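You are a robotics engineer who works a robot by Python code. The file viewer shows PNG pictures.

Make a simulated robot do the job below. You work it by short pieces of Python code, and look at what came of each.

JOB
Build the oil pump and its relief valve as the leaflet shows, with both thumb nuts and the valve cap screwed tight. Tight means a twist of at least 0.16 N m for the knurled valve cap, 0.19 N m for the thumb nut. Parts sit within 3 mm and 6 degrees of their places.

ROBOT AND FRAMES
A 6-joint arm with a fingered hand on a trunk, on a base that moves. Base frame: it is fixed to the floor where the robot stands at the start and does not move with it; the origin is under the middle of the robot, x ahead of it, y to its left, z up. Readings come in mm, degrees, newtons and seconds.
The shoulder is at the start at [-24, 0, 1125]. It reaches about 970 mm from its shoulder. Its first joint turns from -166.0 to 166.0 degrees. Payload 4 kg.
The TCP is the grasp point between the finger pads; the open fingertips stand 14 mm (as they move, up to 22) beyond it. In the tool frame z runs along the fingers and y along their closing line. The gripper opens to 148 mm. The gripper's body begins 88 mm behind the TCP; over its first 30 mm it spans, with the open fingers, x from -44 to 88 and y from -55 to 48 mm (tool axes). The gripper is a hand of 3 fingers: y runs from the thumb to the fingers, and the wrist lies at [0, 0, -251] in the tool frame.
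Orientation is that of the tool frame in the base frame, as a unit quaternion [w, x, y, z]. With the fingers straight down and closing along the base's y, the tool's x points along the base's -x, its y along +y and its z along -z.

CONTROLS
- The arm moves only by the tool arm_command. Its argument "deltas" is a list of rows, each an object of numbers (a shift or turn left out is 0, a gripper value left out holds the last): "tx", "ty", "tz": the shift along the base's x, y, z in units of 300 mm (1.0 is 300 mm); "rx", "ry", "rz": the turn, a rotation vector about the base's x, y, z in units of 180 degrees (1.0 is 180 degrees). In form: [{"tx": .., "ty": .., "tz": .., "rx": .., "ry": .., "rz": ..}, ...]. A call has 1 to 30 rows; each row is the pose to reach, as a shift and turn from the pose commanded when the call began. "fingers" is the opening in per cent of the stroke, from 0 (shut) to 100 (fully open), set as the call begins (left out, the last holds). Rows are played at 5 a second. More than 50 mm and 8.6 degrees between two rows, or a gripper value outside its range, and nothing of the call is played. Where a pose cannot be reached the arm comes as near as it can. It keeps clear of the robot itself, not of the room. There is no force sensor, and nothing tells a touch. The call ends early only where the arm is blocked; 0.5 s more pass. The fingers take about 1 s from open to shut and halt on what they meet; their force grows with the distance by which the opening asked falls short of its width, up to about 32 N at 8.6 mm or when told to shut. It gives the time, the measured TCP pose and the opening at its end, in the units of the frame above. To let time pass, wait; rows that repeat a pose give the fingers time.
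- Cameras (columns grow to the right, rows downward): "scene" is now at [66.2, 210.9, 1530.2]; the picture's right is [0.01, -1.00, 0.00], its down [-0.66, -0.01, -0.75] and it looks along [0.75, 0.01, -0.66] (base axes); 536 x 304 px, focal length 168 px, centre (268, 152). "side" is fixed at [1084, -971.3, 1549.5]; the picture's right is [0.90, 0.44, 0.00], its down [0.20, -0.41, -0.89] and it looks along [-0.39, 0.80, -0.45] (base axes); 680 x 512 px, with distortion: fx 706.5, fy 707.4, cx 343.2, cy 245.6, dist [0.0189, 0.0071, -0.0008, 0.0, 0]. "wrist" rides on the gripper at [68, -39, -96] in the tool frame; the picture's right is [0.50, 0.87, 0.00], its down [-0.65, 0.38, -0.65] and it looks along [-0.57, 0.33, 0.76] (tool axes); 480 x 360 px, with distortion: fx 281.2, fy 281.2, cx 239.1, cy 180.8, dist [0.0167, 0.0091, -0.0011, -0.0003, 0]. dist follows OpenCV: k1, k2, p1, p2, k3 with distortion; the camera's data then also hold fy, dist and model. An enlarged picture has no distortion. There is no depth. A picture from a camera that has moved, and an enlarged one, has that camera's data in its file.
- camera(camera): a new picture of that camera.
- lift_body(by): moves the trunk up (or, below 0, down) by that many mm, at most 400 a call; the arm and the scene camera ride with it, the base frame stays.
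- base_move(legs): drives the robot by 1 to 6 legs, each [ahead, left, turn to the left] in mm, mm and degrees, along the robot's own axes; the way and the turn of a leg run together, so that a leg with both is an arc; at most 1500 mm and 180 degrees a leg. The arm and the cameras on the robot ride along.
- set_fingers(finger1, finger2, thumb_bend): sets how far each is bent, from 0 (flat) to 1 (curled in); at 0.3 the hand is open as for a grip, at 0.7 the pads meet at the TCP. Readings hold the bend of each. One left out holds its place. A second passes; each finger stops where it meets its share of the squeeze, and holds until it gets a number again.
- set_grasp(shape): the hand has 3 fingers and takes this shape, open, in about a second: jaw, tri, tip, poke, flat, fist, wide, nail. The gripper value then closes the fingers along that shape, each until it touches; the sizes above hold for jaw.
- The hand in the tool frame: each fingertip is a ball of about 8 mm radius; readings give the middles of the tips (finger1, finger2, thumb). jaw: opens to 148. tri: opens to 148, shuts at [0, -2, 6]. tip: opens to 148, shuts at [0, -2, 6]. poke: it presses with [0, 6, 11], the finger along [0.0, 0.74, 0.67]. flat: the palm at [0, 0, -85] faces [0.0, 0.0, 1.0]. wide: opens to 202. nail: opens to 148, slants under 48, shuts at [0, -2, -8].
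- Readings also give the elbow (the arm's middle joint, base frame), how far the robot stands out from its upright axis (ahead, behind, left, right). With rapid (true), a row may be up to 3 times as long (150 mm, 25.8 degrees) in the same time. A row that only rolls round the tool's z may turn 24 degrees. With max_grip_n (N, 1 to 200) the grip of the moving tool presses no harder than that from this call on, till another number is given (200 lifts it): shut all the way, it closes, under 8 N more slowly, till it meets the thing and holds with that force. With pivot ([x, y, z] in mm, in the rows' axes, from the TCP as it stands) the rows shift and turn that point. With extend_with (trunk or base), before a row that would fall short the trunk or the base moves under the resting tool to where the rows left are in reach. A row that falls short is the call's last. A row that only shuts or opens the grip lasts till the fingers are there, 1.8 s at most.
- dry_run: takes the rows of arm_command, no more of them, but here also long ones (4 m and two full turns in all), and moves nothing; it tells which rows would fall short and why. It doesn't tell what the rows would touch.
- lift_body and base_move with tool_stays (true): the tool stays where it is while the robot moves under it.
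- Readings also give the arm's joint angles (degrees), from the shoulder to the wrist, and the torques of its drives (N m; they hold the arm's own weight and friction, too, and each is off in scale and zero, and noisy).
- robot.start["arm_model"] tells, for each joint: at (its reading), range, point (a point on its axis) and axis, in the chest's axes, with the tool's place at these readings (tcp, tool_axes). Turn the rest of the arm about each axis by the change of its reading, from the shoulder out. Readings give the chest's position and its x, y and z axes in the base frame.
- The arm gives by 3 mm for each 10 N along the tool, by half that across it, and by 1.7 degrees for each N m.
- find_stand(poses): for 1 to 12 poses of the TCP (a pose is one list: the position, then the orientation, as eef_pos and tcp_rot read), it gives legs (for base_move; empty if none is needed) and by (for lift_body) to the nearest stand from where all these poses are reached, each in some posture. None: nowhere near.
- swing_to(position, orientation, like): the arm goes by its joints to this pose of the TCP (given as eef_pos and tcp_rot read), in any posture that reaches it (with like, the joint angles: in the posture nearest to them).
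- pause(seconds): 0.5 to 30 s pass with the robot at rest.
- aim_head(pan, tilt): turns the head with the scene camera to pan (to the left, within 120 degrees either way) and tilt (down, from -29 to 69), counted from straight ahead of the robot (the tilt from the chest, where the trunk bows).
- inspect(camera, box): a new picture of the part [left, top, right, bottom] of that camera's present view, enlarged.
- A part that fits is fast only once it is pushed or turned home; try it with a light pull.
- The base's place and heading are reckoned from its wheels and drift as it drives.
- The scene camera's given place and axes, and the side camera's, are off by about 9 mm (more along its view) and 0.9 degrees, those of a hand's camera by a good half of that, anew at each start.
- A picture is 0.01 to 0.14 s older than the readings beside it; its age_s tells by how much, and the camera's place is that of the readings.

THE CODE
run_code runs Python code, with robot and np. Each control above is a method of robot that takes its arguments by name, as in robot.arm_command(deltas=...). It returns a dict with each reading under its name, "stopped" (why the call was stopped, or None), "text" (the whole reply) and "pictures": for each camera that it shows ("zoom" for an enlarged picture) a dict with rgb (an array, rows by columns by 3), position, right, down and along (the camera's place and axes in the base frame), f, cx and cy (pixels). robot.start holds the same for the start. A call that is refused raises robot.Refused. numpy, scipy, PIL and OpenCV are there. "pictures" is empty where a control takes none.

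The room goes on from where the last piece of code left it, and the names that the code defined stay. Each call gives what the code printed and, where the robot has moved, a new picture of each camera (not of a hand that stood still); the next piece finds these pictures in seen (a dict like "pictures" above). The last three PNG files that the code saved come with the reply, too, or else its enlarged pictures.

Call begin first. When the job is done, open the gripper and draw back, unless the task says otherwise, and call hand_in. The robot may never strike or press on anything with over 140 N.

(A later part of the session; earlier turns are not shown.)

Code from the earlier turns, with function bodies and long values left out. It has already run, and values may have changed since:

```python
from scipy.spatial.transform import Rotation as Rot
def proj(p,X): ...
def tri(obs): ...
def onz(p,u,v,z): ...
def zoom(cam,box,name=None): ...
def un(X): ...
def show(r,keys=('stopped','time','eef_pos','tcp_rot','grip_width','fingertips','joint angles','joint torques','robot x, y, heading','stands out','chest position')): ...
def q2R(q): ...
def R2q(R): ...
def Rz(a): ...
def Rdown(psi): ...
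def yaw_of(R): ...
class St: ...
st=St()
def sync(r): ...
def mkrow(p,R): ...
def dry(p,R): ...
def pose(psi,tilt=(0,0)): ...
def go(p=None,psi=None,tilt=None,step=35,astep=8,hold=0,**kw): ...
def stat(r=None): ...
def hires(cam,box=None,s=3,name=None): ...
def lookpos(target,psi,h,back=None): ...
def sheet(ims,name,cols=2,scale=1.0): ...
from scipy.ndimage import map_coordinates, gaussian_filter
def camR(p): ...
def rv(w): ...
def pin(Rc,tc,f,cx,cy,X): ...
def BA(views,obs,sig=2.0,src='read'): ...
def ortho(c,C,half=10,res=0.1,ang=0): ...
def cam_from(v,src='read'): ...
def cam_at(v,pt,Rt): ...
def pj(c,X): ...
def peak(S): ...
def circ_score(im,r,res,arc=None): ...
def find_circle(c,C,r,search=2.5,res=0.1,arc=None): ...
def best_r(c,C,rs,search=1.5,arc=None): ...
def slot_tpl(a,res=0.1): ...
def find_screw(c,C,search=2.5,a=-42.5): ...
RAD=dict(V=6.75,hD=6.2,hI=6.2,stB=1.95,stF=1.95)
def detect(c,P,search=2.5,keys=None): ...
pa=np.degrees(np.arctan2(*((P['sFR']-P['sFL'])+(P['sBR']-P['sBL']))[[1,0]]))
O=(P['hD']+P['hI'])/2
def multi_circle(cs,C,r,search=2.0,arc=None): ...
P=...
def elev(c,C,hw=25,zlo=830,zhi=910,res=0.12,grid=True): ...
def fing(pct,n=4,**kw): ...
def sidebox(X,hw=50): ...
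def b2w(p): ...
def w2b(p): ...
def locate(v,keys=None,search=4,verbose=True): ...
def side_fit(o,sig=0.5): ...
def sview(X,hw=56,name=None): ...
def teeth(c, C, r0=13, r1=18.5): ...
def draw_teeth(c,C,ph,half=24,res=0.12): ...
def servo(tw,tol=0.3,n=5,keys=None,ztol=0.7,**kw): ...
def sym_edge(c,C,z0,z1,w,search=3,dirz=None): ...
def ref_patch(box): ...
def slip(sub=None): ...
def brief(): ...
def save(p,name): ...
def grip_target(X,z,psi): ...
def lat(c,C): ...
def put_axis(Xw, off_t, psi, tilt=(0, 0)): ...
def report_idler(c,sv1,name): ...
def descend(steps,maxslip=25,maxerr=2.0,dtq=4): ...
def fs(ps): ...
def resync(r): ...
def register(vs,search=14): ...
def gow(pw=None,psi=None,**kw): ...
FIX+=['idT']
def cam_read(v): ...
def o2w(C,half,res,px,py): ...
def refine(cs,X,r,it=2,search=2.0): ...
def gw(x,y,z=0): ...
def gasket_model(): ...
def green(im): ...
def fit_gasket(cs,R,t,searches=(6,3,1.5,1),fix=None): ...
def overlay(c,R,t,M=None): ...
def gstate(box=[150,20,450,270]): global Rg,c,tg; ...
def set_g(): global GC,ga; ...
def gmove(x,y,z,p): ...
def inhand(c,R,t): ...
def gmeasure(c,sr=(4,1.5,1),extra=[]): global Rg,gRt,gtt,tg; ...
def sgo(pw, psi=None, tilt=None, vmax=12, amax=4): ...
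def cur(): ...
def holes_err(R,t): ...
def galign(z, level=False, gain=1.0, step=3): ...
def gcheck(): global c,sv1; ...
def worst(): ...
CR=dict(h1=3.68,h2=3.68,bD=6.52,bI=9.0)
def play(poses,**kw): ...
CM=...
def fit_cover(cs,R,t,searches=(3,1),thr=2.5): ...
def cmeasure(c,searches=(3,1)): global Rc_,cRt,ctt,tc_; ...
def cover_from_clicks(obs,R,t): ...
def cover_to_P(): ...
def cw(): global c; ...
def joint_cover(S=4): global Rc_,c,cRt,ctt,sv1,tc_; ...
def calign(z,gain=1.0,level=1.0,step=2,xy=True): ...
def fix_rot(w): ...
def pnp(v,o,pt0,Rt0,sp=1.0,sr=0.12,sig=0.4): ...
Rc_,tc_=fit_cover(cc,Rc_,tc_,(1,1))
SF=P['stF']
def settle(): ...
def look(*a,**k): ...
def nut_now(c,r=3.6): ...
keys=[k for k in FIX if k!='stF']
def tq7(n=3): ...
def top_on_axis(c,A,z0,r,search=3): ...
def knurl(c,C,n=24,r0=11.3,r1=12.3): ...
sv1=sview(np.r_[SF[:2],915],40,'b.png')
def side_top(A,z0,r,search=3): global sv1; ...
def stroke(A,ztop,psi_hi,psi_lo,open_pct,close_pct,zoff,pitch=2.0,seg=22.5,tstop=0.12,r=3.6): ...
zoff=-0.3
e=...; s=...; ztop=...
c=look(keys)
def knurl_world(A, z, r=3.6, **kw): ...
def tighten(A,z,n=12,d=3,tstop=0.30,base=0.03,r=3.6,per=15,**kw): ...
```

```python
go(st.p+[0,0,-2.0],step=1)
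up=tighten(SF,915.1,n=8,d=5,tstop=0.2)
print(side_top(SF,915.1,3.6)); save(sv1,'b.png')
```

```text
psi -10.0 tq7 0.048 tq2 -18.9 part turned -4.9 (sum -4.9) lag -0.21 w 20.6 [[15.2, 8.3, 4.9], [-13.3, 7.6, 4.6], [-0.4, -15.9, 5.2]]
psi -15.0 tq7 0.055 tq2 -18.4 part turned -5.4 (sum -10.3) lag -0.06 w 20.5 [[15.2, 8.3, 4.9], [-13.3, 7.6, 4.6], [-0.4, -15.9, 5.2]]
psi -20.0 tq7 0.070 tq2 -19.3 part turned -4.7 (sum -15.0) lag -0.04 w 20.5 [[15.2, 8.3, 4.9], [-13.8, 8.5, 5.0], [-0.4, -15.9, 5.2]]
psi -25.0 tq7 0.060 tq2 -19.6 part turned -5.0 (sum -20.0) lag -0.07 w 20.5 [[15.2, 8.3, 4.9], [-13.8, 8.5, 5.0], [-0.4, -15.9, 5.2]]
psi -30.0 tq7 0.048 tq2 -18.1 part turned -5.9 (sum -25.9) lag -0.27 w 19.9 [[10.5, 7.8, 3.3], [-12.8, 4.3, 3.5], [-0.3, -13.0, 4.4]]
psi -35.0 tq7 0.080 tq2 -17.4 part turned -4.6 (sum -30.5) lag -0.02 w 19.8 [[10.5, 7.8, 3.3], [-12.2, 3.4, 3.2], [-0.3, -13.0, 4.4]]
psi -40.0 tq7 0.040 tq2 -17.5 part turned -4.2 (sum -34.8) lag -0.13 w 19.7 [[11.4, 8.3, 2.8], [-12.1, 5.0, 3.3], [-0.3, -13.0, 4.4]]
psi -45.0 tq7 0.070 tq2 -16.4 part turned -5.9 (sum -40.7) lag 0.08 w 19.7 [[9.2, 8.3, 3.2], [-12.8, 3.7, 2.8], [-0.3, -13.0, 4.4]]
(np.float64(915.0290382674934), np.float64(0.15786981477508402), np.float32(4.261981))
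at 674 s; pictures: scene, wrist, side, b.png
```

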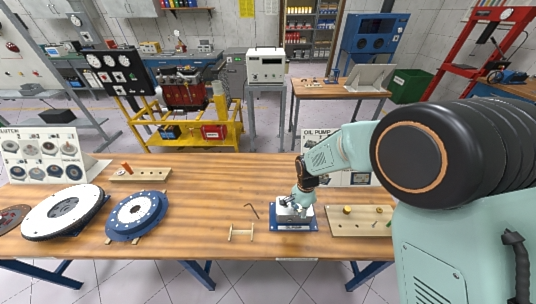

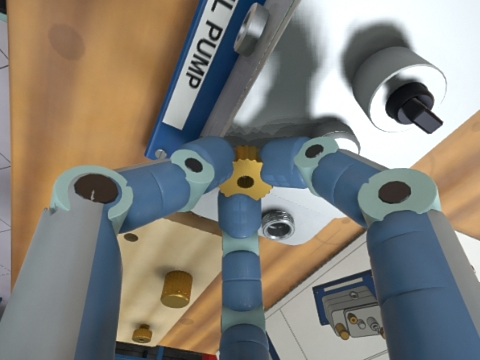

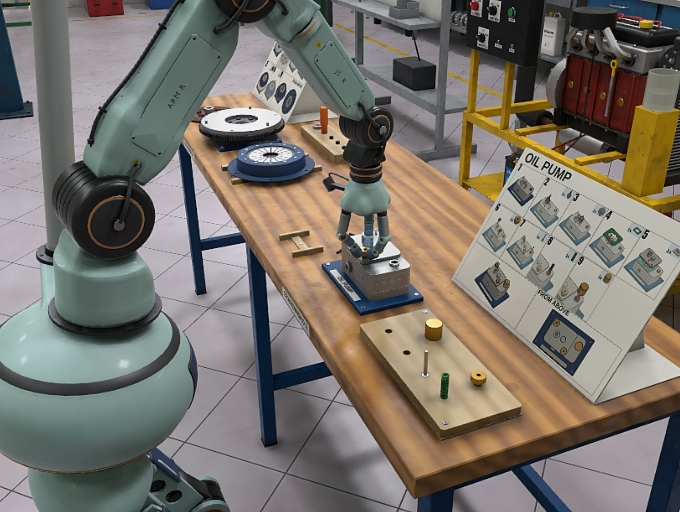

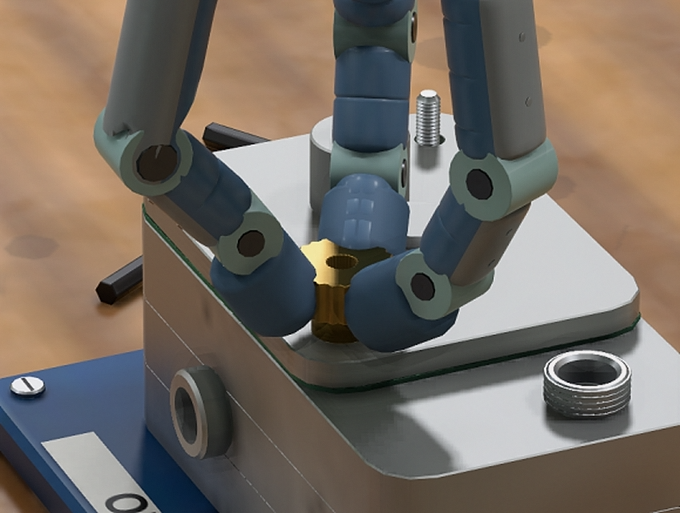

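```python
fing(24,n=3); go(np.r_[st.p[:2],916.0],psi=41.6,hold=1)
c=look(keys); print(top_on_axis(c,SF,915,3.6)); print(find_circle(c,P['bI'],9.0)[0]-P['bI'])
fing(0,n=5,max_grip_n=200); print('gripped',tq7(4)); stat()
up=tighten(SF,915.0,n=17,d=5,tstop=0.2)
print(side_top(SF,915.0,3.6)); save(sv1,'b.png'); save(elev(sv1,SF,22,890,930,0.06),'c.png')
```

```text
few features ['sFL']
(np.float64(914.1589475546152), np.float64(0.06245372052073505), np.float32(5.6881695))
[ 0.31 -1.1   0.  ]
gripped [  0.04 -18.59   0.12  -5.13  -0.08   0.19   0.04]
t 683.0 cmd [600.59 125.77 916.  ] psi 41.6 err [-1.39  1.33  0.2 ] rot [ 0.04 -0.11 -0.13] w 21.2 
   j [-11.8, 25.2, 0.0, 110.6, -2.7, 36.8, -70.5] tq [0.24, -18.38, 0.13, -4.94, -0.1, 0.16, 0.05] 
   tips [[15.1, 8.8, 5.3], [-14.7, 7.0, 5.1], [-0.1, -15.6, 4.6]]
psi 36.6 tq7 0.085 tq2 -19.2 part turned -3.8 (sum -3.8) lag 0.23 w 21.3 [[10.1, 9.4, 2.5], [-13.3, 5.2, 4.5], [0.5, -13.1, 3.0]]
psi 31.6 tq7 0.093 tq2 -18.4 part turned 2.3 (sum -1.5) lag -0.02 w 21.2 [[9.7, 10.3, 3.1], [-13.0, 3.8, 3.7], [0.5, -13.1, 3.0]]
psi 26.6 tq7 0.090 tq2 -18.1 part turned -3.0 (sum -4.5) lag -0.11 w 20.8 [[9.7, 9.0, 2.5], [-11.0, 5.4, 3.8], [0.5, -13.1, 3.0]]
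psi 21.6 tq7 0.130 tq2 -18.3 part turned -5.6 (sum -10.2) lag 0.08 w 20.8 [[10.2, 10.0, 3.2], [-12.2, 4.3, 4.0], [0.5, -13.1, 3.0]]
psi 16.6 tq7 0.140 tq2 -18.0 part turned -7.4 (sum -17.5) lag 0.08 w 20.1 [[9.8, 9.5, 3.0], [-12.7, 4.2, 4.3], [0.5, -13.1, 3.0]]
psi 11.6 tq7 0.100 tq2 -17.8 part turned -3.8 (sum -21.3) lag -0.12 w 20.8 [[10.1, 9.7, 3.8], [-11.6, 3.4, 5.1], [0.5, -13.1, 3.0]]
psi 6.6 tq7 0.120 tq2 -18.1 part turned -4.5 (sum -25.8) lag 0.05 w 20.5 [[9.6, 8.6, 3.4], [-12.0, 4.1, 3.6], [0.5, -13.1, 3.0]]
psi 1.6 tq7 0.170 tq2 -17.8 part turned -5.8 (sum -31.7) lag 0.35 w 20.2 [[9.4, 8.4, 3.0], [-13.2, 3.5, 4.5], [0.5, -13.1, 3.0]]
psi -3.4 tq7 0.145 tq2 -18.1 part turned -3.9 (sum -35.6) lag 0.19 w 20.1 [[9.4, 8.4, 3.0], [-12.5, 3.8, 3.1], [0.5, -13.1, 3.0]]
psi -8.4 tq7 0.185 tq2 -17.8 part turned -4.5 (sum -40.0) lag 0.25 w 20.2 [[9.6, 9.9, 3.1], [-12.5, 3.2, 3.9], [0.5, -13.1, 3.0]]
psi -13.4 tq7 0.165 tq2 -18.2 part turned -3.6 (sum -43.6) lag 0.19 w 20.2 [[10.3, 9.4, 2.9], [-13.1, 3.7, 3.3], [0.5, -13.1, 3.0]]
psi -18.4 tq7 0.195 tq2 -17.8 part turned -4.1 (sum -47.7) lag 0.34 w 21.0 [[10.3, 9.4, 2.9], [-13.0, 4.1, 3.9], [0.5, -13.1, 3.0]]
psi -23.4 tq7 0.102 tq2 -17.6 part turned -4.3 (sum -51.9) lag 0.33 w 20.3 [[10.3, 9.4, 2.9], [-12.8, 4.2, 4.2], [0.5, -13.1, 3.0]]
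psi -28.4 tq7 0.107 tq2 -17.5 part turned -5.7 (sum -57.7) lag 0.27 w 20.2 [[10.2, 8.6, 3.8], [-12.1, 3.9, 4.1], [0.5, -13.1, 3.0]]
psi -33.4 tq7 0.115 tq2 -16.3 part turned -0.3 (sum -58.0) lag 0.05 w 20.2 [[11.1, 7.4, 4.0], [-12.3, 5.6, 3.2], [0.5, -13.1, 3.0]]
psi -38.4 tq7 0.223 tq2 -17.1 part turned -4.3 (sum -62.3) lag 0.12 w 20.2 [[11.3, 9.0, 3.3], [-12.5, 3.8, 3.8], [0.5, -13.1, 3.0]]
psi -43.4 tq7 0.053 tq2 -19.7 part turned -3.2 (sum -65.4) lag -0.14 w 1.2 [[-13.5, 0.1, -5.5], [-7.3, -13.1, 0.4], [0.3, -6.9, 6.2]]
(np.float64(913.4939002075637), np.float64(0.8904207859222872), np.float32(1.4236126))
at 729 s; pictures: scene, wrist, side, b.png, c.png
```

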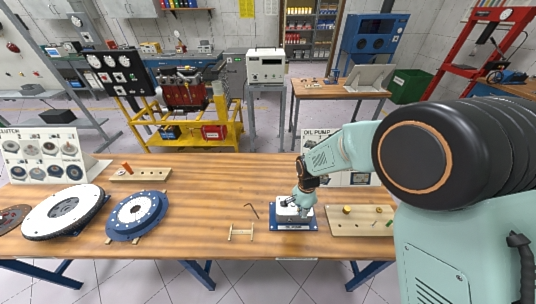

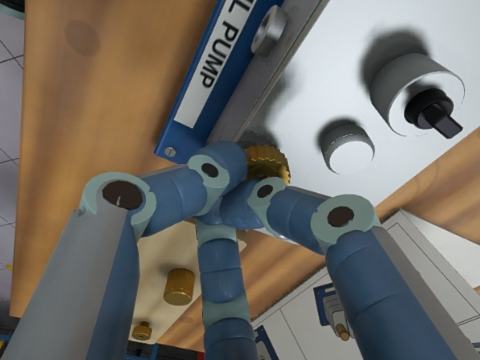

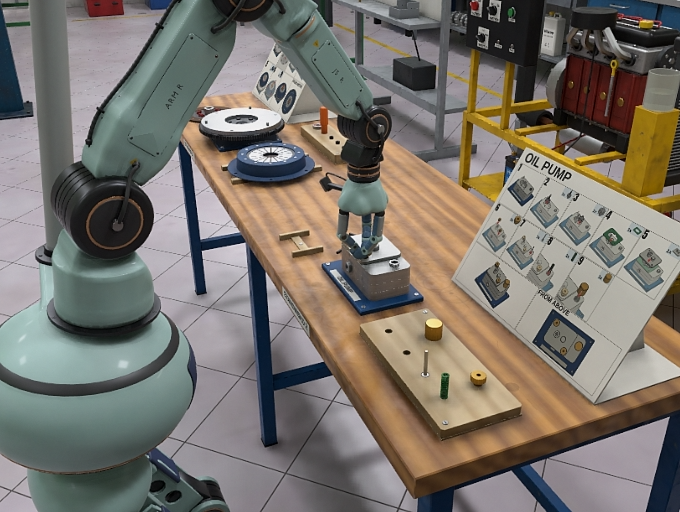

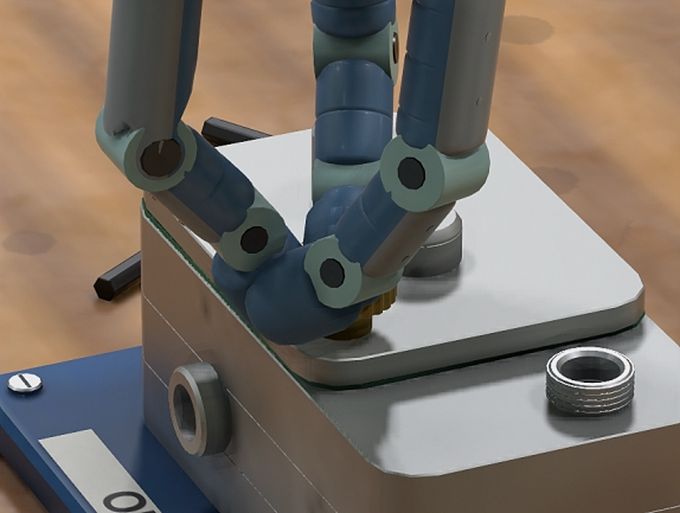

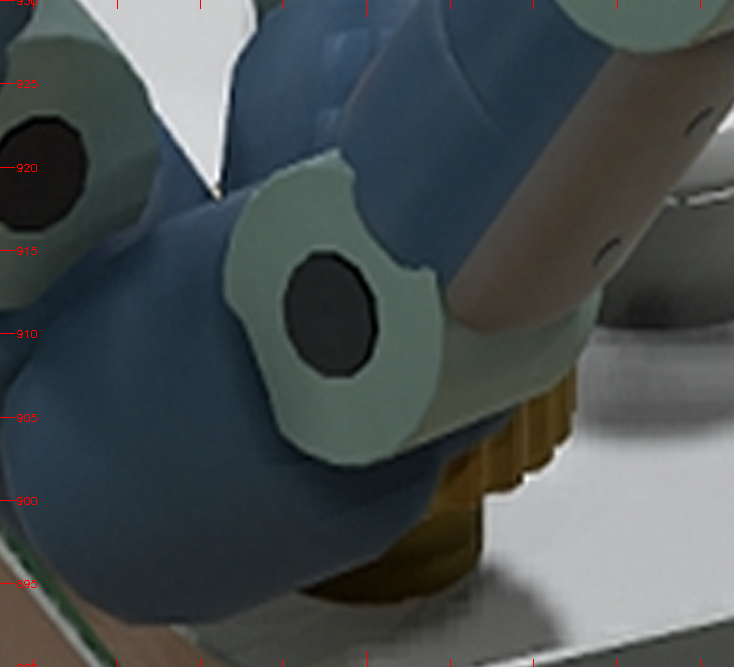

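```python
r=fing(30,n=6); stat()
go(st.p+[0,0,25],step=6); go(psi=-3); fing(60); go(st.p+[-15,-10,15],hold=1)
c=look(keys); z,e,s=top_on_axis(c,SF,915,3.6); print(z,e,s,knurl(c,np.r_[SF[:2],z]))
print(side_top(SF,915.0,3.6)); print(fit_cover([c,sv1],Rc_,tc_,(1,1))[1])
save(sv1,'b.png'); save(elev(sv1,SF,22,885,925,0.06),'c.png'); save(c,'a.png')
```

```text
t 731.0 cmd [600.59 125.77 916.  ] psi -43.4 err [-2.29  1.43  2.  ] rot [ 0.04  0.11 -0.14] w 44.3 
   j [-11.7, 25.2, 0.0, 110.4, -2.4, 37.0, 14.3] tq [-0.13, -17.02, 0.15, -5.4, -0.13, -0.13, 0.09] 
   tips [[27.2, 12.3, 6.0], [-25.6, 14.6, 5.9], [-0.2, -30.3, 6.4]]
tool [582.33 117.39 957.35] -cmd [-1.45  1.21  1.36] rot [ 0.03 -0.09 -0.53] sd [0.13 0.18 0.12] {'sFR': 0.2, 'tBL': 0.1, 'stB': 0.0, 'V': 0.2, 'tD': 0.1}
915.1223247318824 0.11551536008653991 4.8187065 (np.float64(8.519164950815924), 23)
(np.float64(915.1135096237547), np.float64(0.028157882847292127), np.float32(8.053601))
cover [] t [586.18 177.37 897.45] yaw -43.15 normal [0.1  0.09]
[586.18 177.37 897.45]
at 737 s; pictures: scene, wrist, side, b.png, c.png, a.png
```

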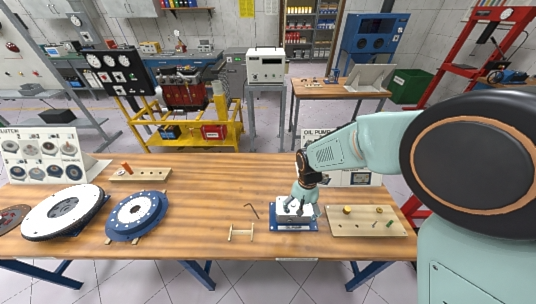

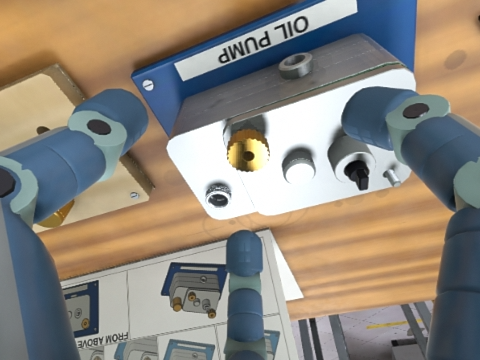

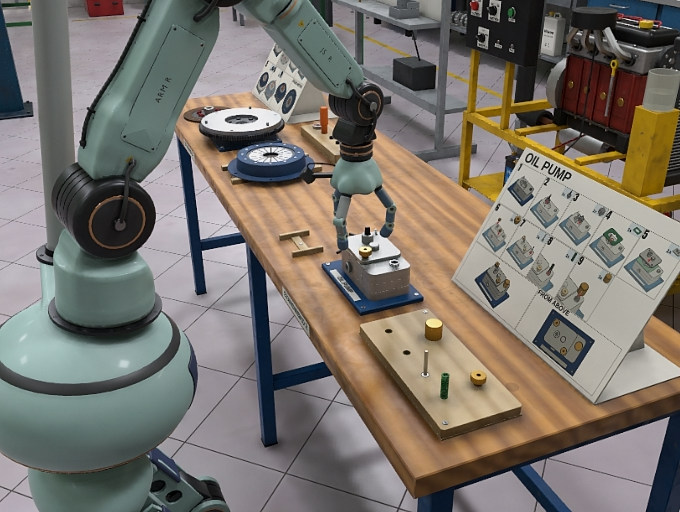

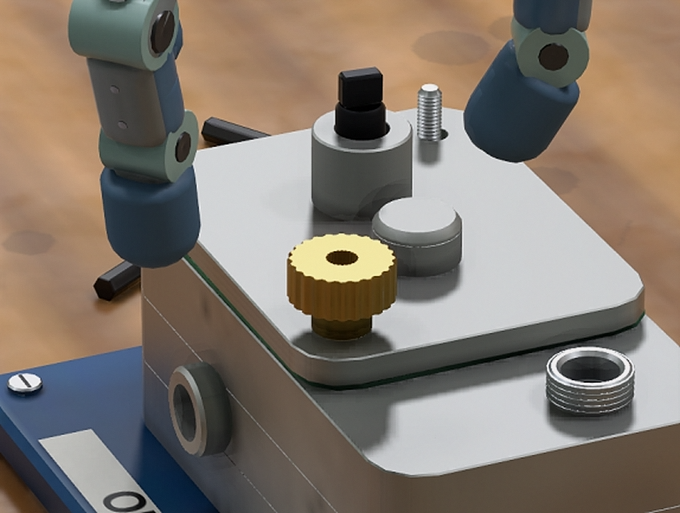

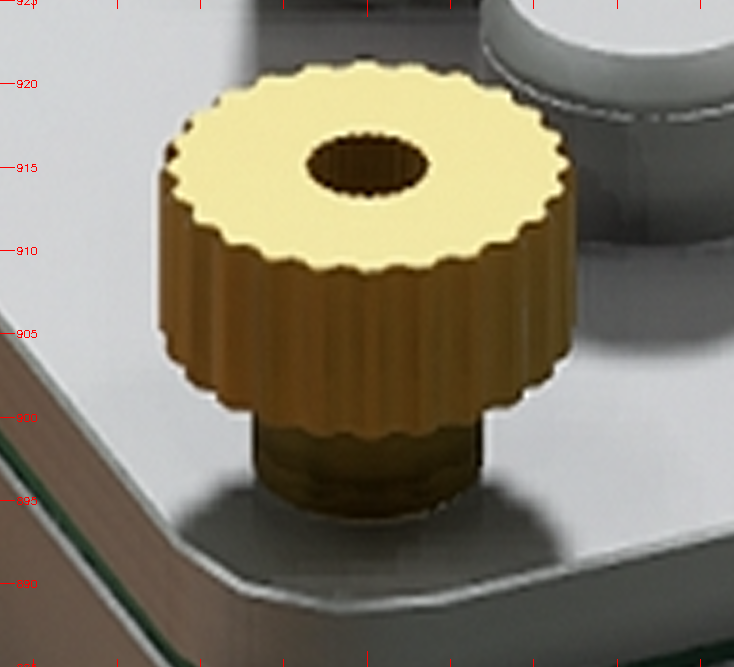

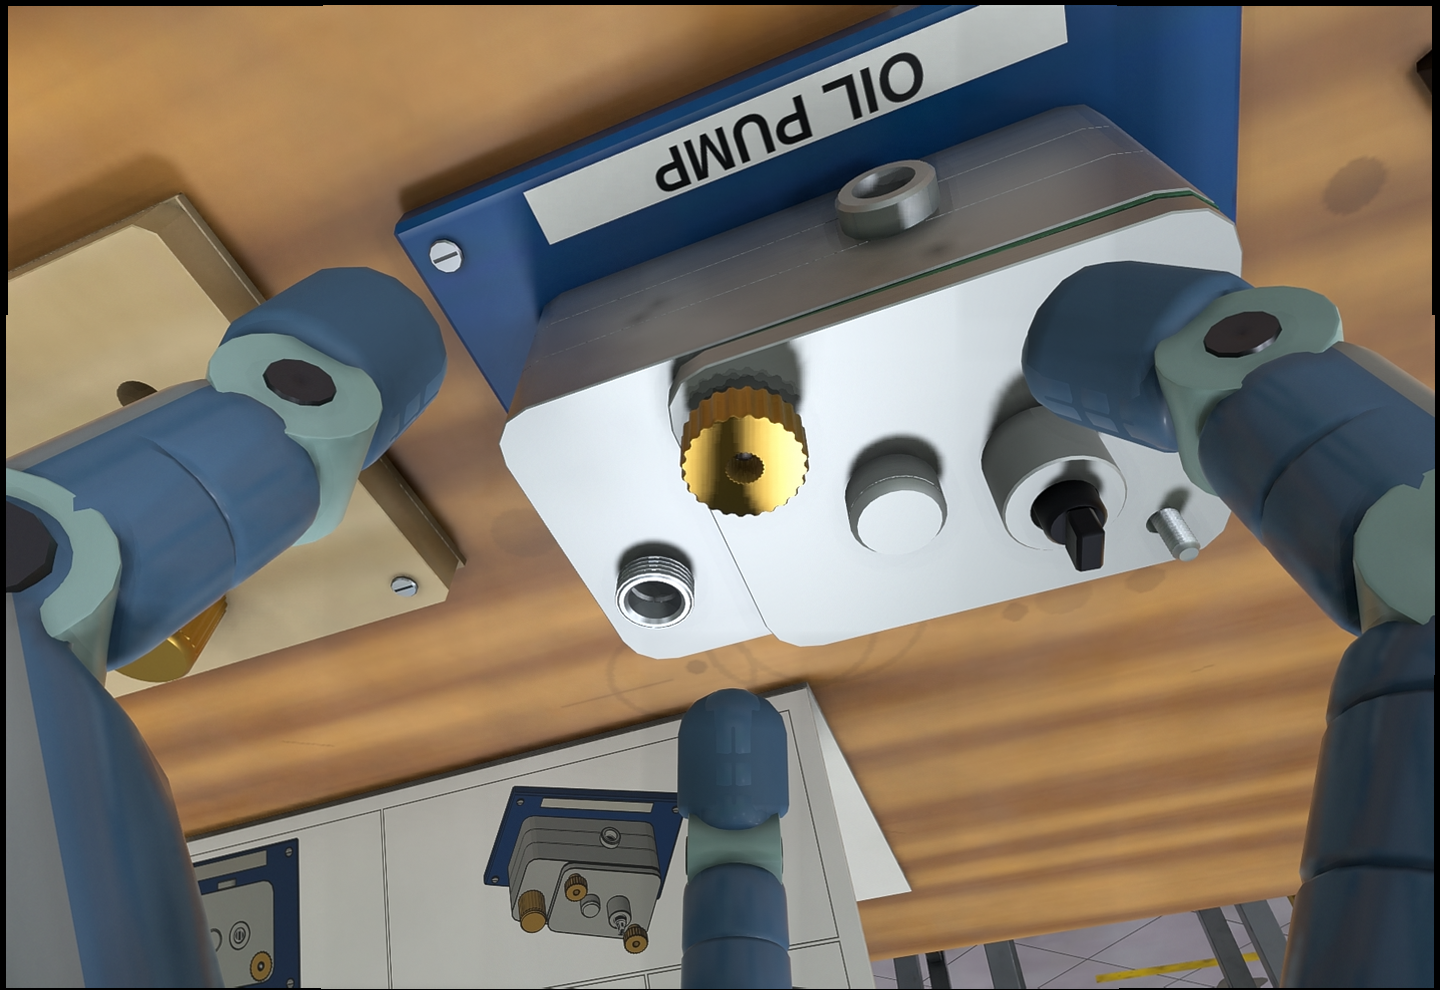

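```python
print(FIX); print(keys); print(P); print(RAD)
c=hires('wrist',None,2,'w.png')
sv=sview([597,127,905],50,'s.png')
stat()
```

```text
['sBL', 'sBR', 'sFL', 'sFR', 'tBL', 'tFR', 'stB', 'stF', 'V', 'cap', 'n2', 'pl', 'sp', 'bI', 'tD', 'tI']
['sBL', 'sBR', 'sFL', 'sFR', 'tBL', 'tFR', 'stB', 'V', 'cap', 'n2', 'pl', 'sp', 'bI', 'tD', 'tI']
{'V': array([655.08, 133.22, 895.95]), 'cap': array([777.66,   6.27, 867.02]), 'hD': array([575.19, 188.08, 865.9 ]), 'hI': array([598.51, 166.48, 865.94]), 'id': array([751.68, -56.86, 875.33]), 'n1': array([842.19, -53.44, 856.81]), 'n2': array([882.95, -90.33, 856.77]), 'pl': array([ 799.41, -101.03,  884.8 ]), 'sBL': array([565.83, 263.55, 832.92]), 'sBR': array([700.31, 139.2 , 832.91]), 'sFL': array([489.  , 180.62, 832.82]), 'sFR': array([623.47,  56.27, 832.92]), 'sp': array([ 843.49, -141.82,  880.93]), 'stB': array([577.08, 227.16, 909.96]), 'stF': array([596.55, 127.37, 909.94]), 'tBL': array([739.51,  74.21, 840.98]), 'tFR': array([ 863.44, -198.42,  840.91]), 'dr': array([700.39,  -9.26, 903.01]), 'drH': array([700.23,  -9.47, 860.45]), 'idH': array([751.69, -56.89, 860.41]), 'idT': array([598.75, 166.4 , 903.5 ]), 'g1': array([494.14, 551.96, 820.68]), 'g2': array([563.75, 478.15, 821.  ]), 'ch1': array([595.55, 127.56, 897.51]), 'ch2': array([576.81, 227.18, 897.39]), 'cbI': array([597.77, 166.54, 908.49]), 'cbD': array([574.64, 188.25, 916.35]), 'bI': array([597.85, 166.5 , 908.41]), 'bD': array([574.59, 188.41, 914.87]), 'tD': array([700.28,  -9.47, 838.81]), 'tI': array([751.67, -57.02, 838.81])}
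{'V': 6.75, 'hD': 6.2, 'hI': 6.2, 'stB': 1.95, 'stF': 1.95, 'id': 4.85, 'cap': 13.9, 'n1': 3.6, 'n2': 3.6, 'pl': 1.95, 'sp': 3.85, 'drH': 11.1, 'idH': 11.1, 'idT': 4.85, 'g1': 3.7, 'g2': 3.7, 'ch1': 3.68, 'ch2': 3.68, 'cbI': 9.0, 'cbD': 6.52, 'bI': 9.0, 'bD': 11.05, 'tD': 6.45, 'tI': 6.45}
t 736.7 cmd [585.59 115.77 956.  ] psi -3.0 err [-0.79  0.33  1.4 ] rot [ 0.11 -0.   -0.09] w 88.1 
   j [-12.9, 19.1, 0.0, 112.7, -2.6, 40.9, -25.0] tq [-0.09, -15.72, 0.15, -5.33, 0.04, 0.09, 0.01] 
   tips [[45.5, 26.3, 6.1], [-45.3, 25.9, 5.7], [-0.3, -51.6, 5.9]]
at 737 s; pictures: w.png, s.png
```

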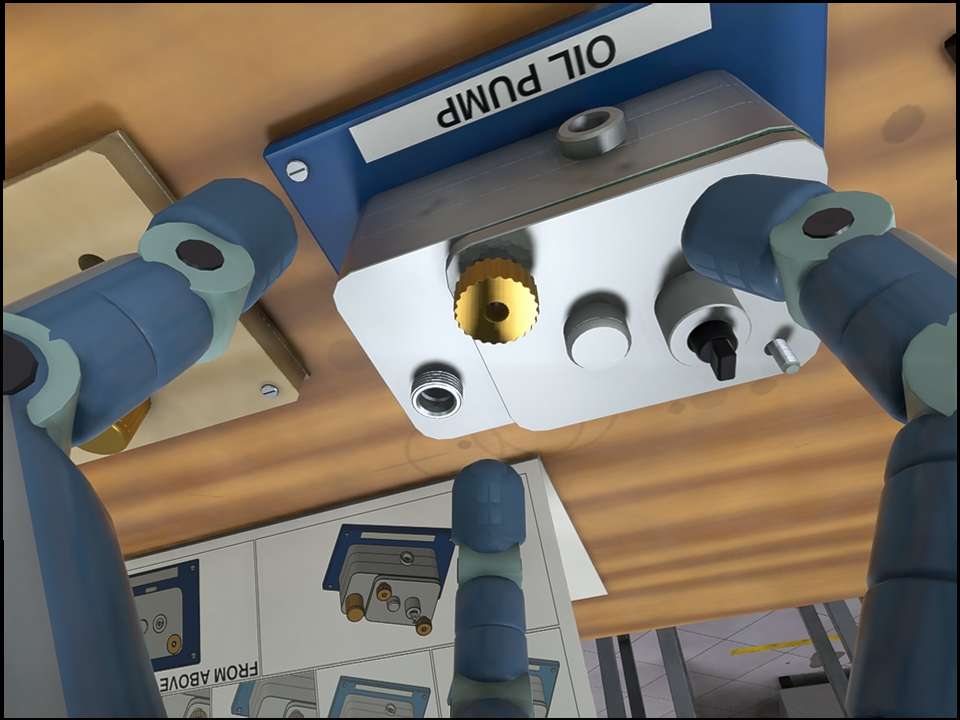

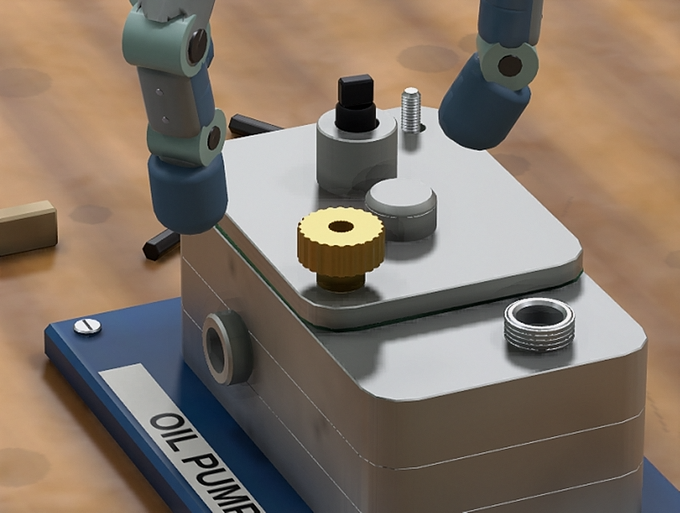

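```python
keys=[k for k in FIX if k not in ('stF','bI')]
c=look(keys)
print(CM,CR)
print(Rc_,tc_)
for k,z,r in [('cbI',908.45,9.0),('cbD',916.35,6.52),('cbD',916.35,11.05),('ch2',897.45,3.68),('stB',909.96,1.95),('stF',915.1,3.6)]:
    X,s=find_circle(c,np.r_[P[k][:2],z],r,4); print(k,r,X,X-np.r_[P[k][:2],z],round(s,1))
sv=sview([590,185,905],50)
for k,z,r in [('cbI',908.45,9.0),('cbD',916.35,6.52),('cbD',916.35,11.05),('ch2',897.45,3.68),('stB',909.96,1.95),('stF',915.1,3.6)]:
    X,s=find_circle(sv,np.r_[P[k][:2],z],r,4); print('side',k,r,X,X-np.r_[P[k][:2],z],round(s,1))
im=ortho(c,np.r_[O[:2],897.45],75,0.15,pa); save(im,'o.png')
z1=zoom('wrist',[340,140,420,200],'z1.png')
z2=sview([577,227,903],14,'z2.png')
```

```text
tool [582.27 117.36 957.36] -cmd [-1.51  1.18  1.36] rot [ 0.03 -0.1  -0.53] sd [0.14 0.2  0.13] {'sFR': 0.1, 'tBL': 0.1, 'stB': 0.0, 'V': 0.1}
{'h1': array([ 40.9 , -29.93,   0.  ]), 'h2': array([-40.9 ,  29.93,   0.  ]), 'bI': array([15.86,  0.  , 11.05]), 'bD': array([-15.86,   0.  ,  18.9 ])} {'h1': 3.68, 'h2': 3.68, 'bD': 6.52, 'bI': 9.0}
[[ 0.73  0.68  0.  ]
 [-0.68  0.73  0.  ]
 [-0.   -0.    1.  ]] [586.18 177.37 897.45]
cbI 9.0 [598.91 166.34 908.45] [ 1.14 -0.2   0.  ] 5.8
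cbD 6.52 [575.79 188.12 916.35] [ 1.14 -0.13  0.  ] 4.4
cbD 11.05 [575.78 187.67 916.35] [ 1.13 -0.58  0.  ] 3.2
ch2 3.68 [578.   227.23 897.45] [1.18 0.05 0.  ] 5.0
stB 1.95 [577.09 227.16 909.96] [ 0.01 -0.    0.  ] 4.9
stF 3.6 [596.51 127.51 915.1 ] [-0.04  0.14  0.  ] 4.8
side cbI 9.0 [599.04 166.18 908.45] [ 1.27 -0.36  0.  ] 5.1
side cbD 6.52 [575.77 188.14 916.35] [ 1.13 -0.1   0.  ] 4.8
side cbD 11.05 [576.16 186.18 916.35] [ 1.51 -2.07  0.  ] 2.8
side ch2 3.68 [578.02 227.1  897.45] [ 1.21 -0.08  0.  ] 3.8
side stB 1.95 [577.11 227.13 909.96] [ 0.03 -0.03  0.  ] 6.3
side stF 3.6 [596.55 127.51 915.1 ] [-0.    0.13  0.  ] 8.1
at 737 s; pictures: scene, wrist, side, o.png, z1.png, z2.png
```

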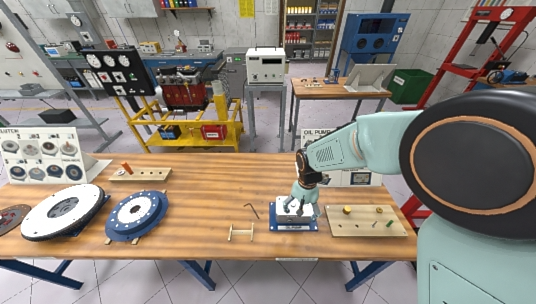

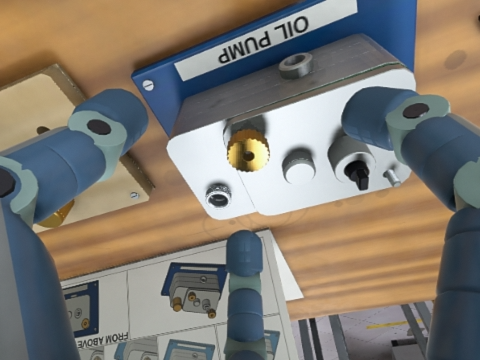

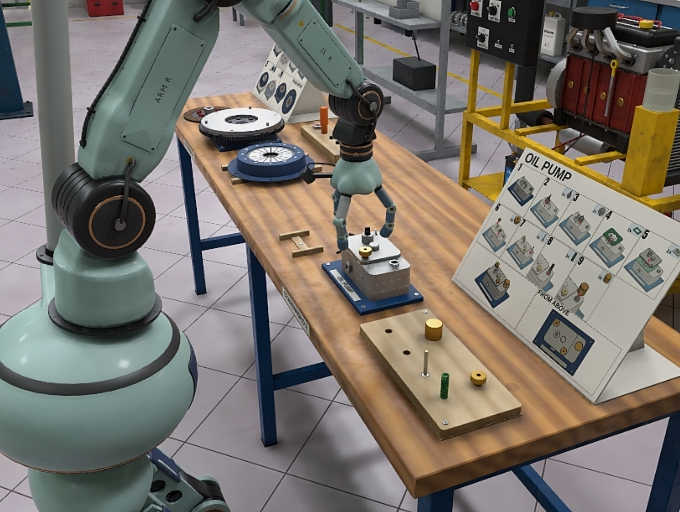

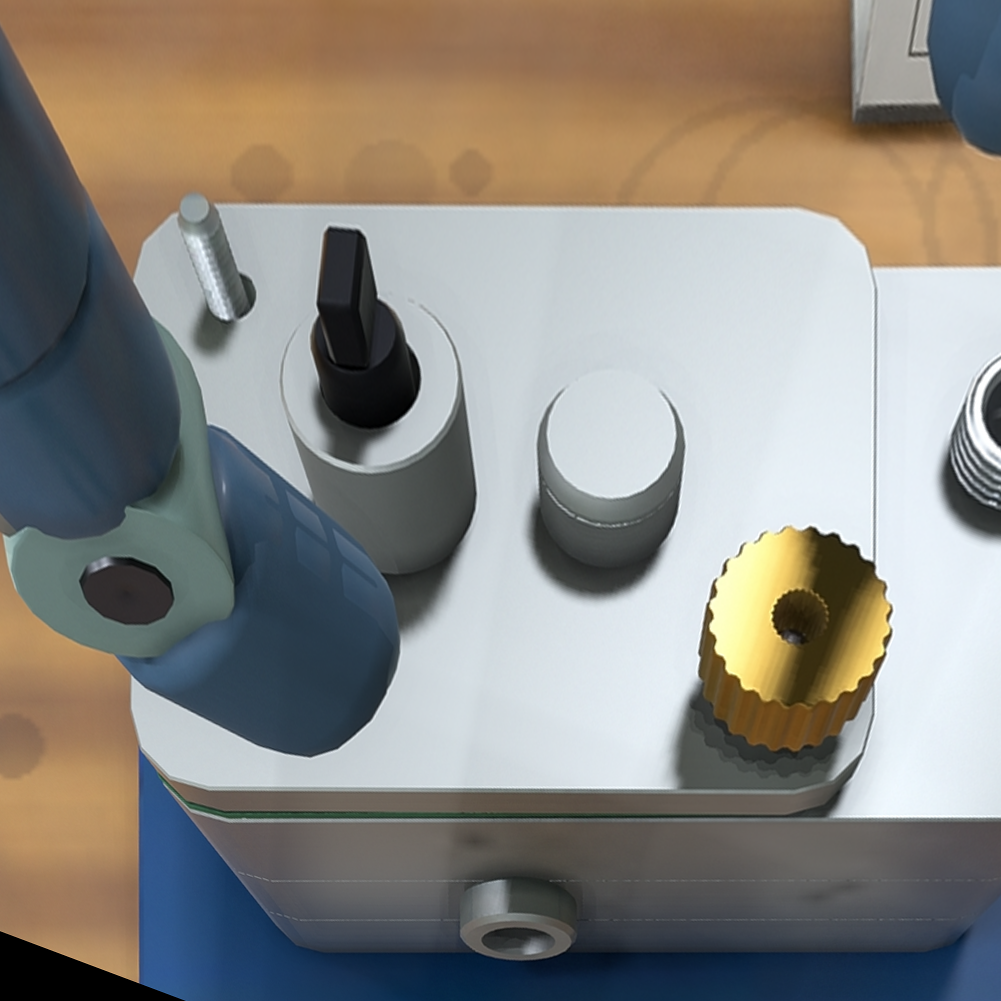

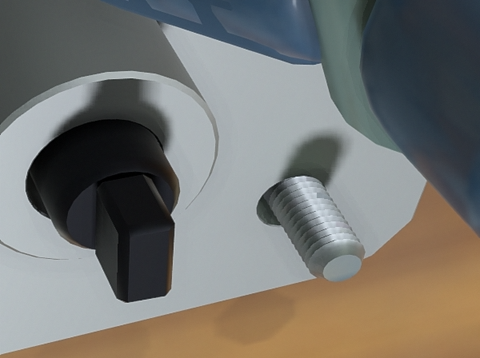

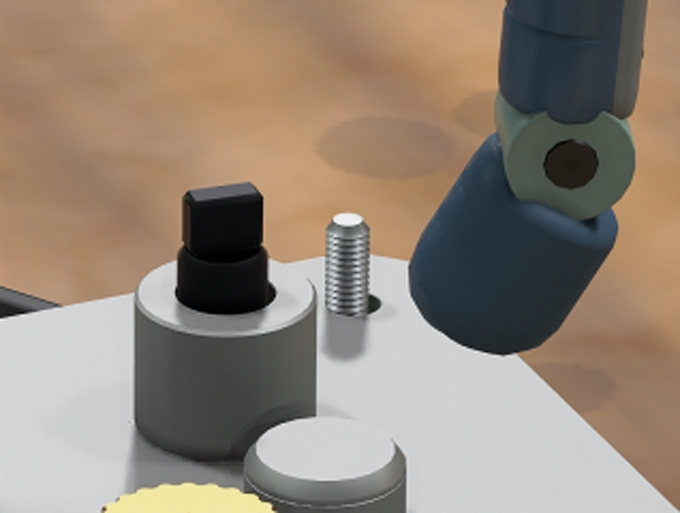

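```python
P['bI']=np.array([598.95,166.3,908.41]); FIX.remove('bI'); FIX.remove('stF'); keys=list(FIX)
A1=np.array([596.55,127.45,915.1])
fing(30,n=3)
sgo([A1[0],A1[1],935],psi=15)
go(np.r_[600.59,125.77,915.3],step=6,hold=1)
c=look(keys)
X,s=find_circle(c,A1,3.6,3); print(X,s)
z1=zoom('wrist',[180,120,300,210],'z1.png')
sv=sview(A1,26,'s.png')
print(tq7(6)); stat()
```

```text
tool [596.65 126.75 916.49] -cmd [-2.05  0.46  1.2 ] rot [-0.16  0.08 -0.7 ] sd [0.1  0.1  0.07] {'sFL': 0.0, 'sFR': 0.1, 'stB': 0.0, 'V': 0.1}
[596.55 127.37 915.1 ] 7.353096
[ -0.38 -17.71   0.17  -4.86   0.01   0.05   0.02]
t 745.3 cmd [600.59 125.77 915.3 ] psi 14.6 err [-0.89  0.93  1.4 ] rot [-0.14  0.21 -0.33] w 44.5 
   j [-11.7, 25.3, 0.0, 110.3, -2.4, 37.2, -43.5] tq [-0.34, -17.59, 0.19, -4.81, -0.02, 0.06, 0.02] 
   tips [[25.2, 14.9, 6.0], [-25.9, 15.3, 5.8], [0.0, -30.6, 6.0]]
at 745 s; pictures: scene, wrist, side, z1.png, s.png
```

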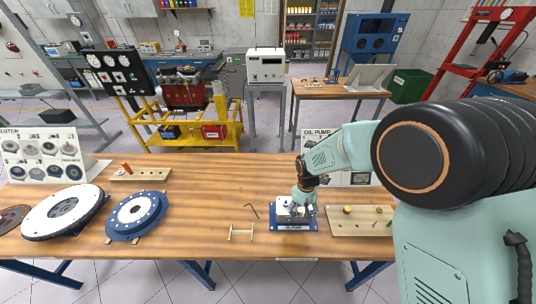

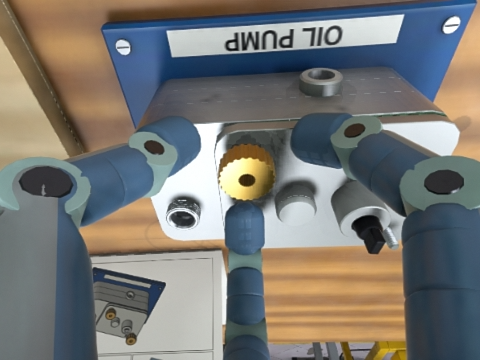

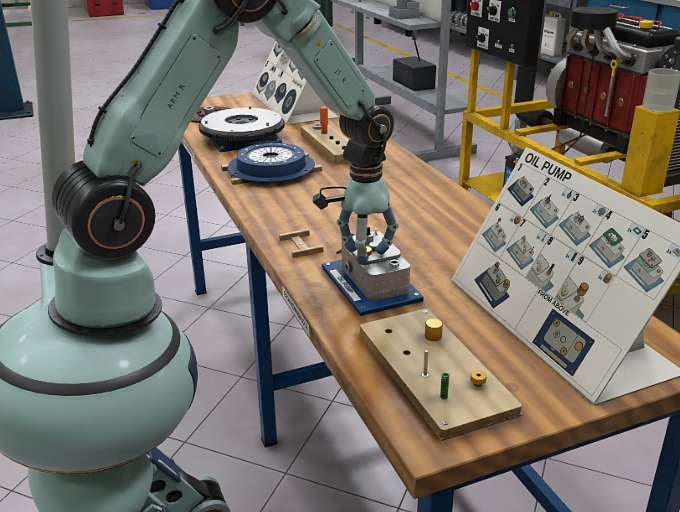

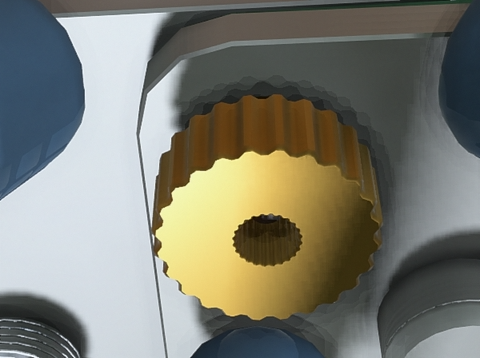

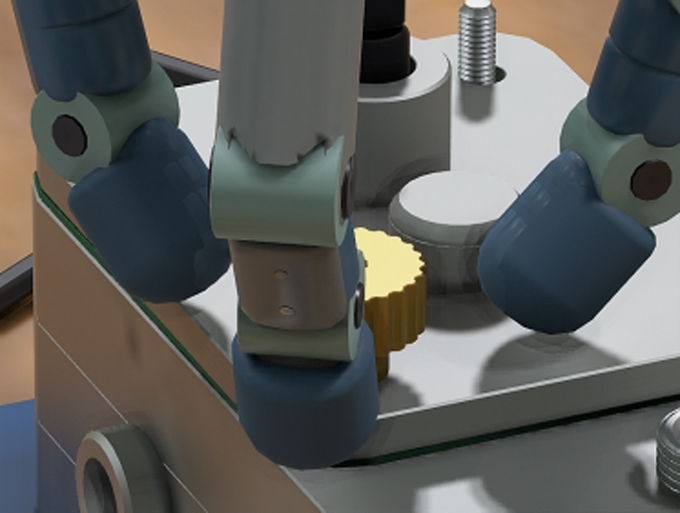

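```python
def phase(A,r_hole=3.6,r0=11.2,r1=13.0,n=24,half=40,ret=False,box=[208,143,288,203]):
    v=zoom('wrist',box); v=dict(v); v['read']=st.r; cc=cam_read(v)
    X,s=find_circle(cc,A,r_hole,3)
    res=0.05; im=ortho(cc,X,15,res).astype(np.float32).mean(2); m=im.shape[0]//2
    az=st.psi+st.Wy+210
    th=np.radians(np.arange(az-half,az+half,0.25)); rr=np.arange(r0,r1,0.04)
    pol=map_coordinates(gaussian_filter(im,1),[m-np.outer(rr,np.sin(th))/res,m+np.outer(rr,np.cos(th))/res],order=1)
    g=np.abs(np.gradient(pol,axis=0))**3; re=(g*rr[:,None]).sum(0)/g.sum(0)
    re=re-np.polyval(np.polyfit(th,re,2),th); w=np.hanning(len(th))
    z=(re*w*np.exp(1j*n*th)).sum()/w.sum()*2
    out=(np.degrees(np.angle(z))/n%(360/n),abs(z),X)
    return out+(cc,) if ret else out
print(phase(A1))
fing(0,n=8,max_grip_n=12.)
print(tq7(4)); stat(); print(phase(A1))
z1=zoom('wrist',[180,120,300,210],'z1.png')
sv=sview(A1,26,'s.png')
```

```text
(np.float64(9.40697524614935), np.float64(0.3482016505713069), array([596.93, 127.67, 915.1 ]))
[  0.51 -18.09   0.1   -5.05  -0.2    0.09   0.07]
t 750.3 cmd [600.59 125.77 915.3 ] psi 14.6 err [-1.29  1.23  1.2 ] rot [-0.14  0.21 -0.22] w 21.0 
   j [-11.7, 25.3, 0.0, 110.3, -2.3, 37.2, -43.7] tq [0.55, -18.17, 0.06, -5.11, -0.21, 0.07, 0.09] 
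   tips [[15.0, 8.4, 6.0], [-15.8, 8.9, 5.5], [-0.2, -17.1, 5.7]]
(np.float64(9.42161402384632), np.float64(0.3487346895461036), array([596.9 , 127.71, 915.1 ]))
at 750 s; pictures: scene, wrist, side, z1.png, s.png
```

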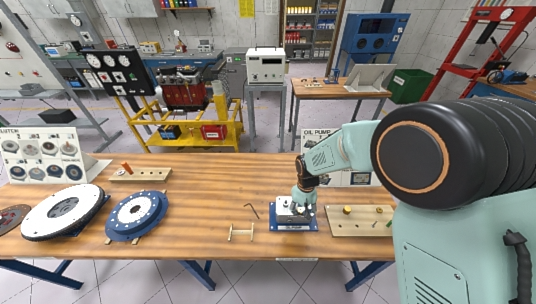

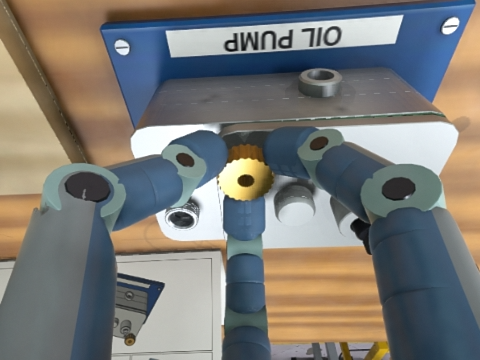

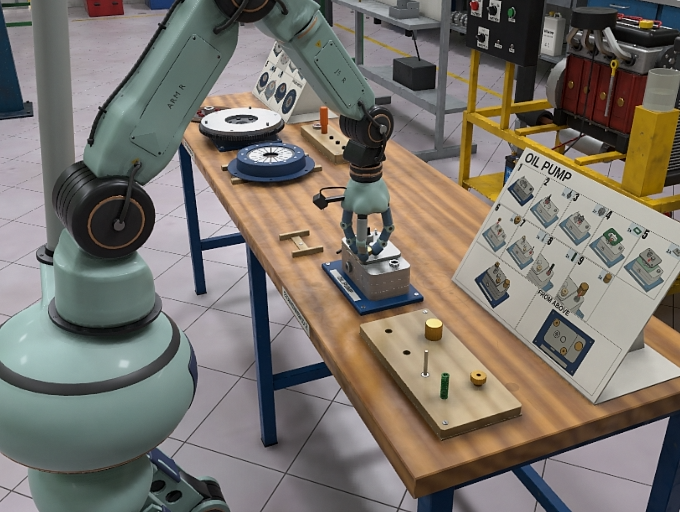

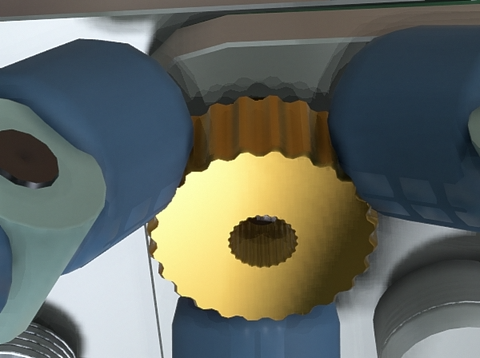

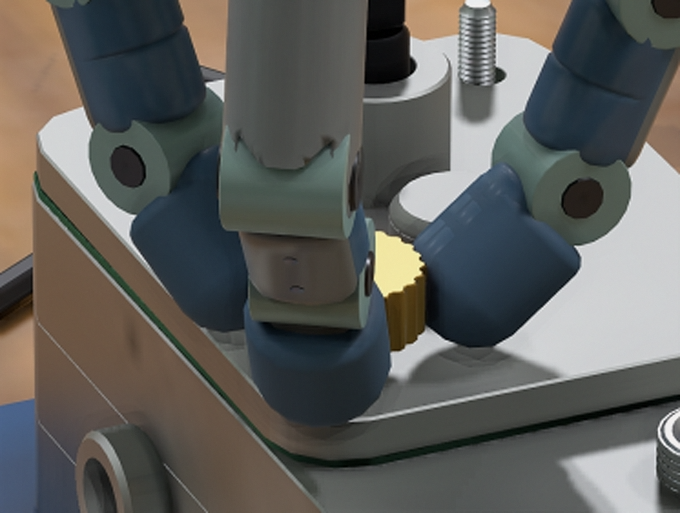

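```python
def twist(A,n=8,d=3,tstop=0.40,base=0.03,nq=4,rmin=15.0,per=15,**kw):
    k0=phase(A,**kw)[0]; tot=0
    for i in range(n):
        go(psi=st.psi-d); t=tq7(nq); k,amp,X=phase(A,**kw); dk=(k-k0+per*0.7)%per-per*0.7; k0=k; tot+=dk
        R=q2R(st.r['tcp_rot']); lag=np.degrees(Rot.from_matrix(R@st.R.T).as_rotvec())[2]
        T=np.array(st.r['fingertips']); rr=np.hypot(T[:,0],T[:,1]); an=np.degrees(np.arctan2(T[:,1],T[:,0]))
        print('psi %.1f tq7 %.3f tq %s turned %.1f (sum %.1f, amp %.2f) lag %.2f r %s an %s z %s'%(st.psi,t[6],t[:6].round(1),dk,tot,amp,lag,rr.round(1),an.round(0),T[:,2]))
        if t[6]-base>tstop: return True
        if rr.min()<rmin: print('finger curls'); return False
    return False
twist(A1,n=7)
z1=zoom('wrist',[180,120,300,210],'z1.png')
sv=sview(A1,26,'s.png')
```

```text
psi 11.6 tq7 0.105 tq [  1.4 -17.9   0.1  -4.7  -0.4   0.1] turned -0.6 (sum -0.6, amp 0.36) lag 0.12 r [18.2 18.4 17.1] an [ 34. 151. -91.] z [6.3 6.2 5.7]
psi 8.6 tq7 0.143 tq [  0.5 -17.7   0.2  -5.   -0.1   0. ] turned -0.3 (sum -0.9, amp 0.35) lag 0.37 r [16.7 18.4 17.1] an [ 25. 151. -91.] z [6.2 6.2 5.7]
psi 5.6 tq7 0.160 tq [  0.6 -18.1   0.2  -5.7  -0.2  -0.2] turned -0.3 (sum -1.2, amp 0.34) lag 0.15 r [18.9 17.5 17.1] an [ 56. 151. -91.] z [6.3 5.  5.7]
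psi 2.6 tq7 0.053 tq [  0.8 -17.3   0.1  -3.2  -0.3   1. ] turned 0.5 (sum -0.7, amp 0.34) lag -0.06 r [17.8 16.1 18. ] an [ 31. 151. -91.] z [5.6 5.5 5.2]
psi -0.4 tq7 -0.035 tq [  0.9 -17.2   0.1  -3.3  -0.4   0.9] turned 0.1 (sum -0.6, amp 0.34) lag -0.38 r [18.2 17.  18. ] an [ 28. 150. -91.] z [5.4 6.1 5.2]
psi -3.4 tq7 0.020 tq [  0.8 -18.1   0.1  -3.9  -0.3   0.8] turned 1.5 (sum 0.9, amp 0.34) lag -0.02 r [18.2 17.  18. ] an [ 28. 150. -91.] z [5.4 6.1 5.2]
psi -6.4 tq7 0.042 tq [  1.  -18.2   0.1  -4.2  -0.3   0.6] turned 0.0 (sum 0.9, amp 0.36) lag -0.00 r [17.8 17.  17. ] an [ 26. 150. -90.] z [5.8 6.1 5.3]
at 768 s; pictures: scene, wrist, side, z1.png, s.png
```

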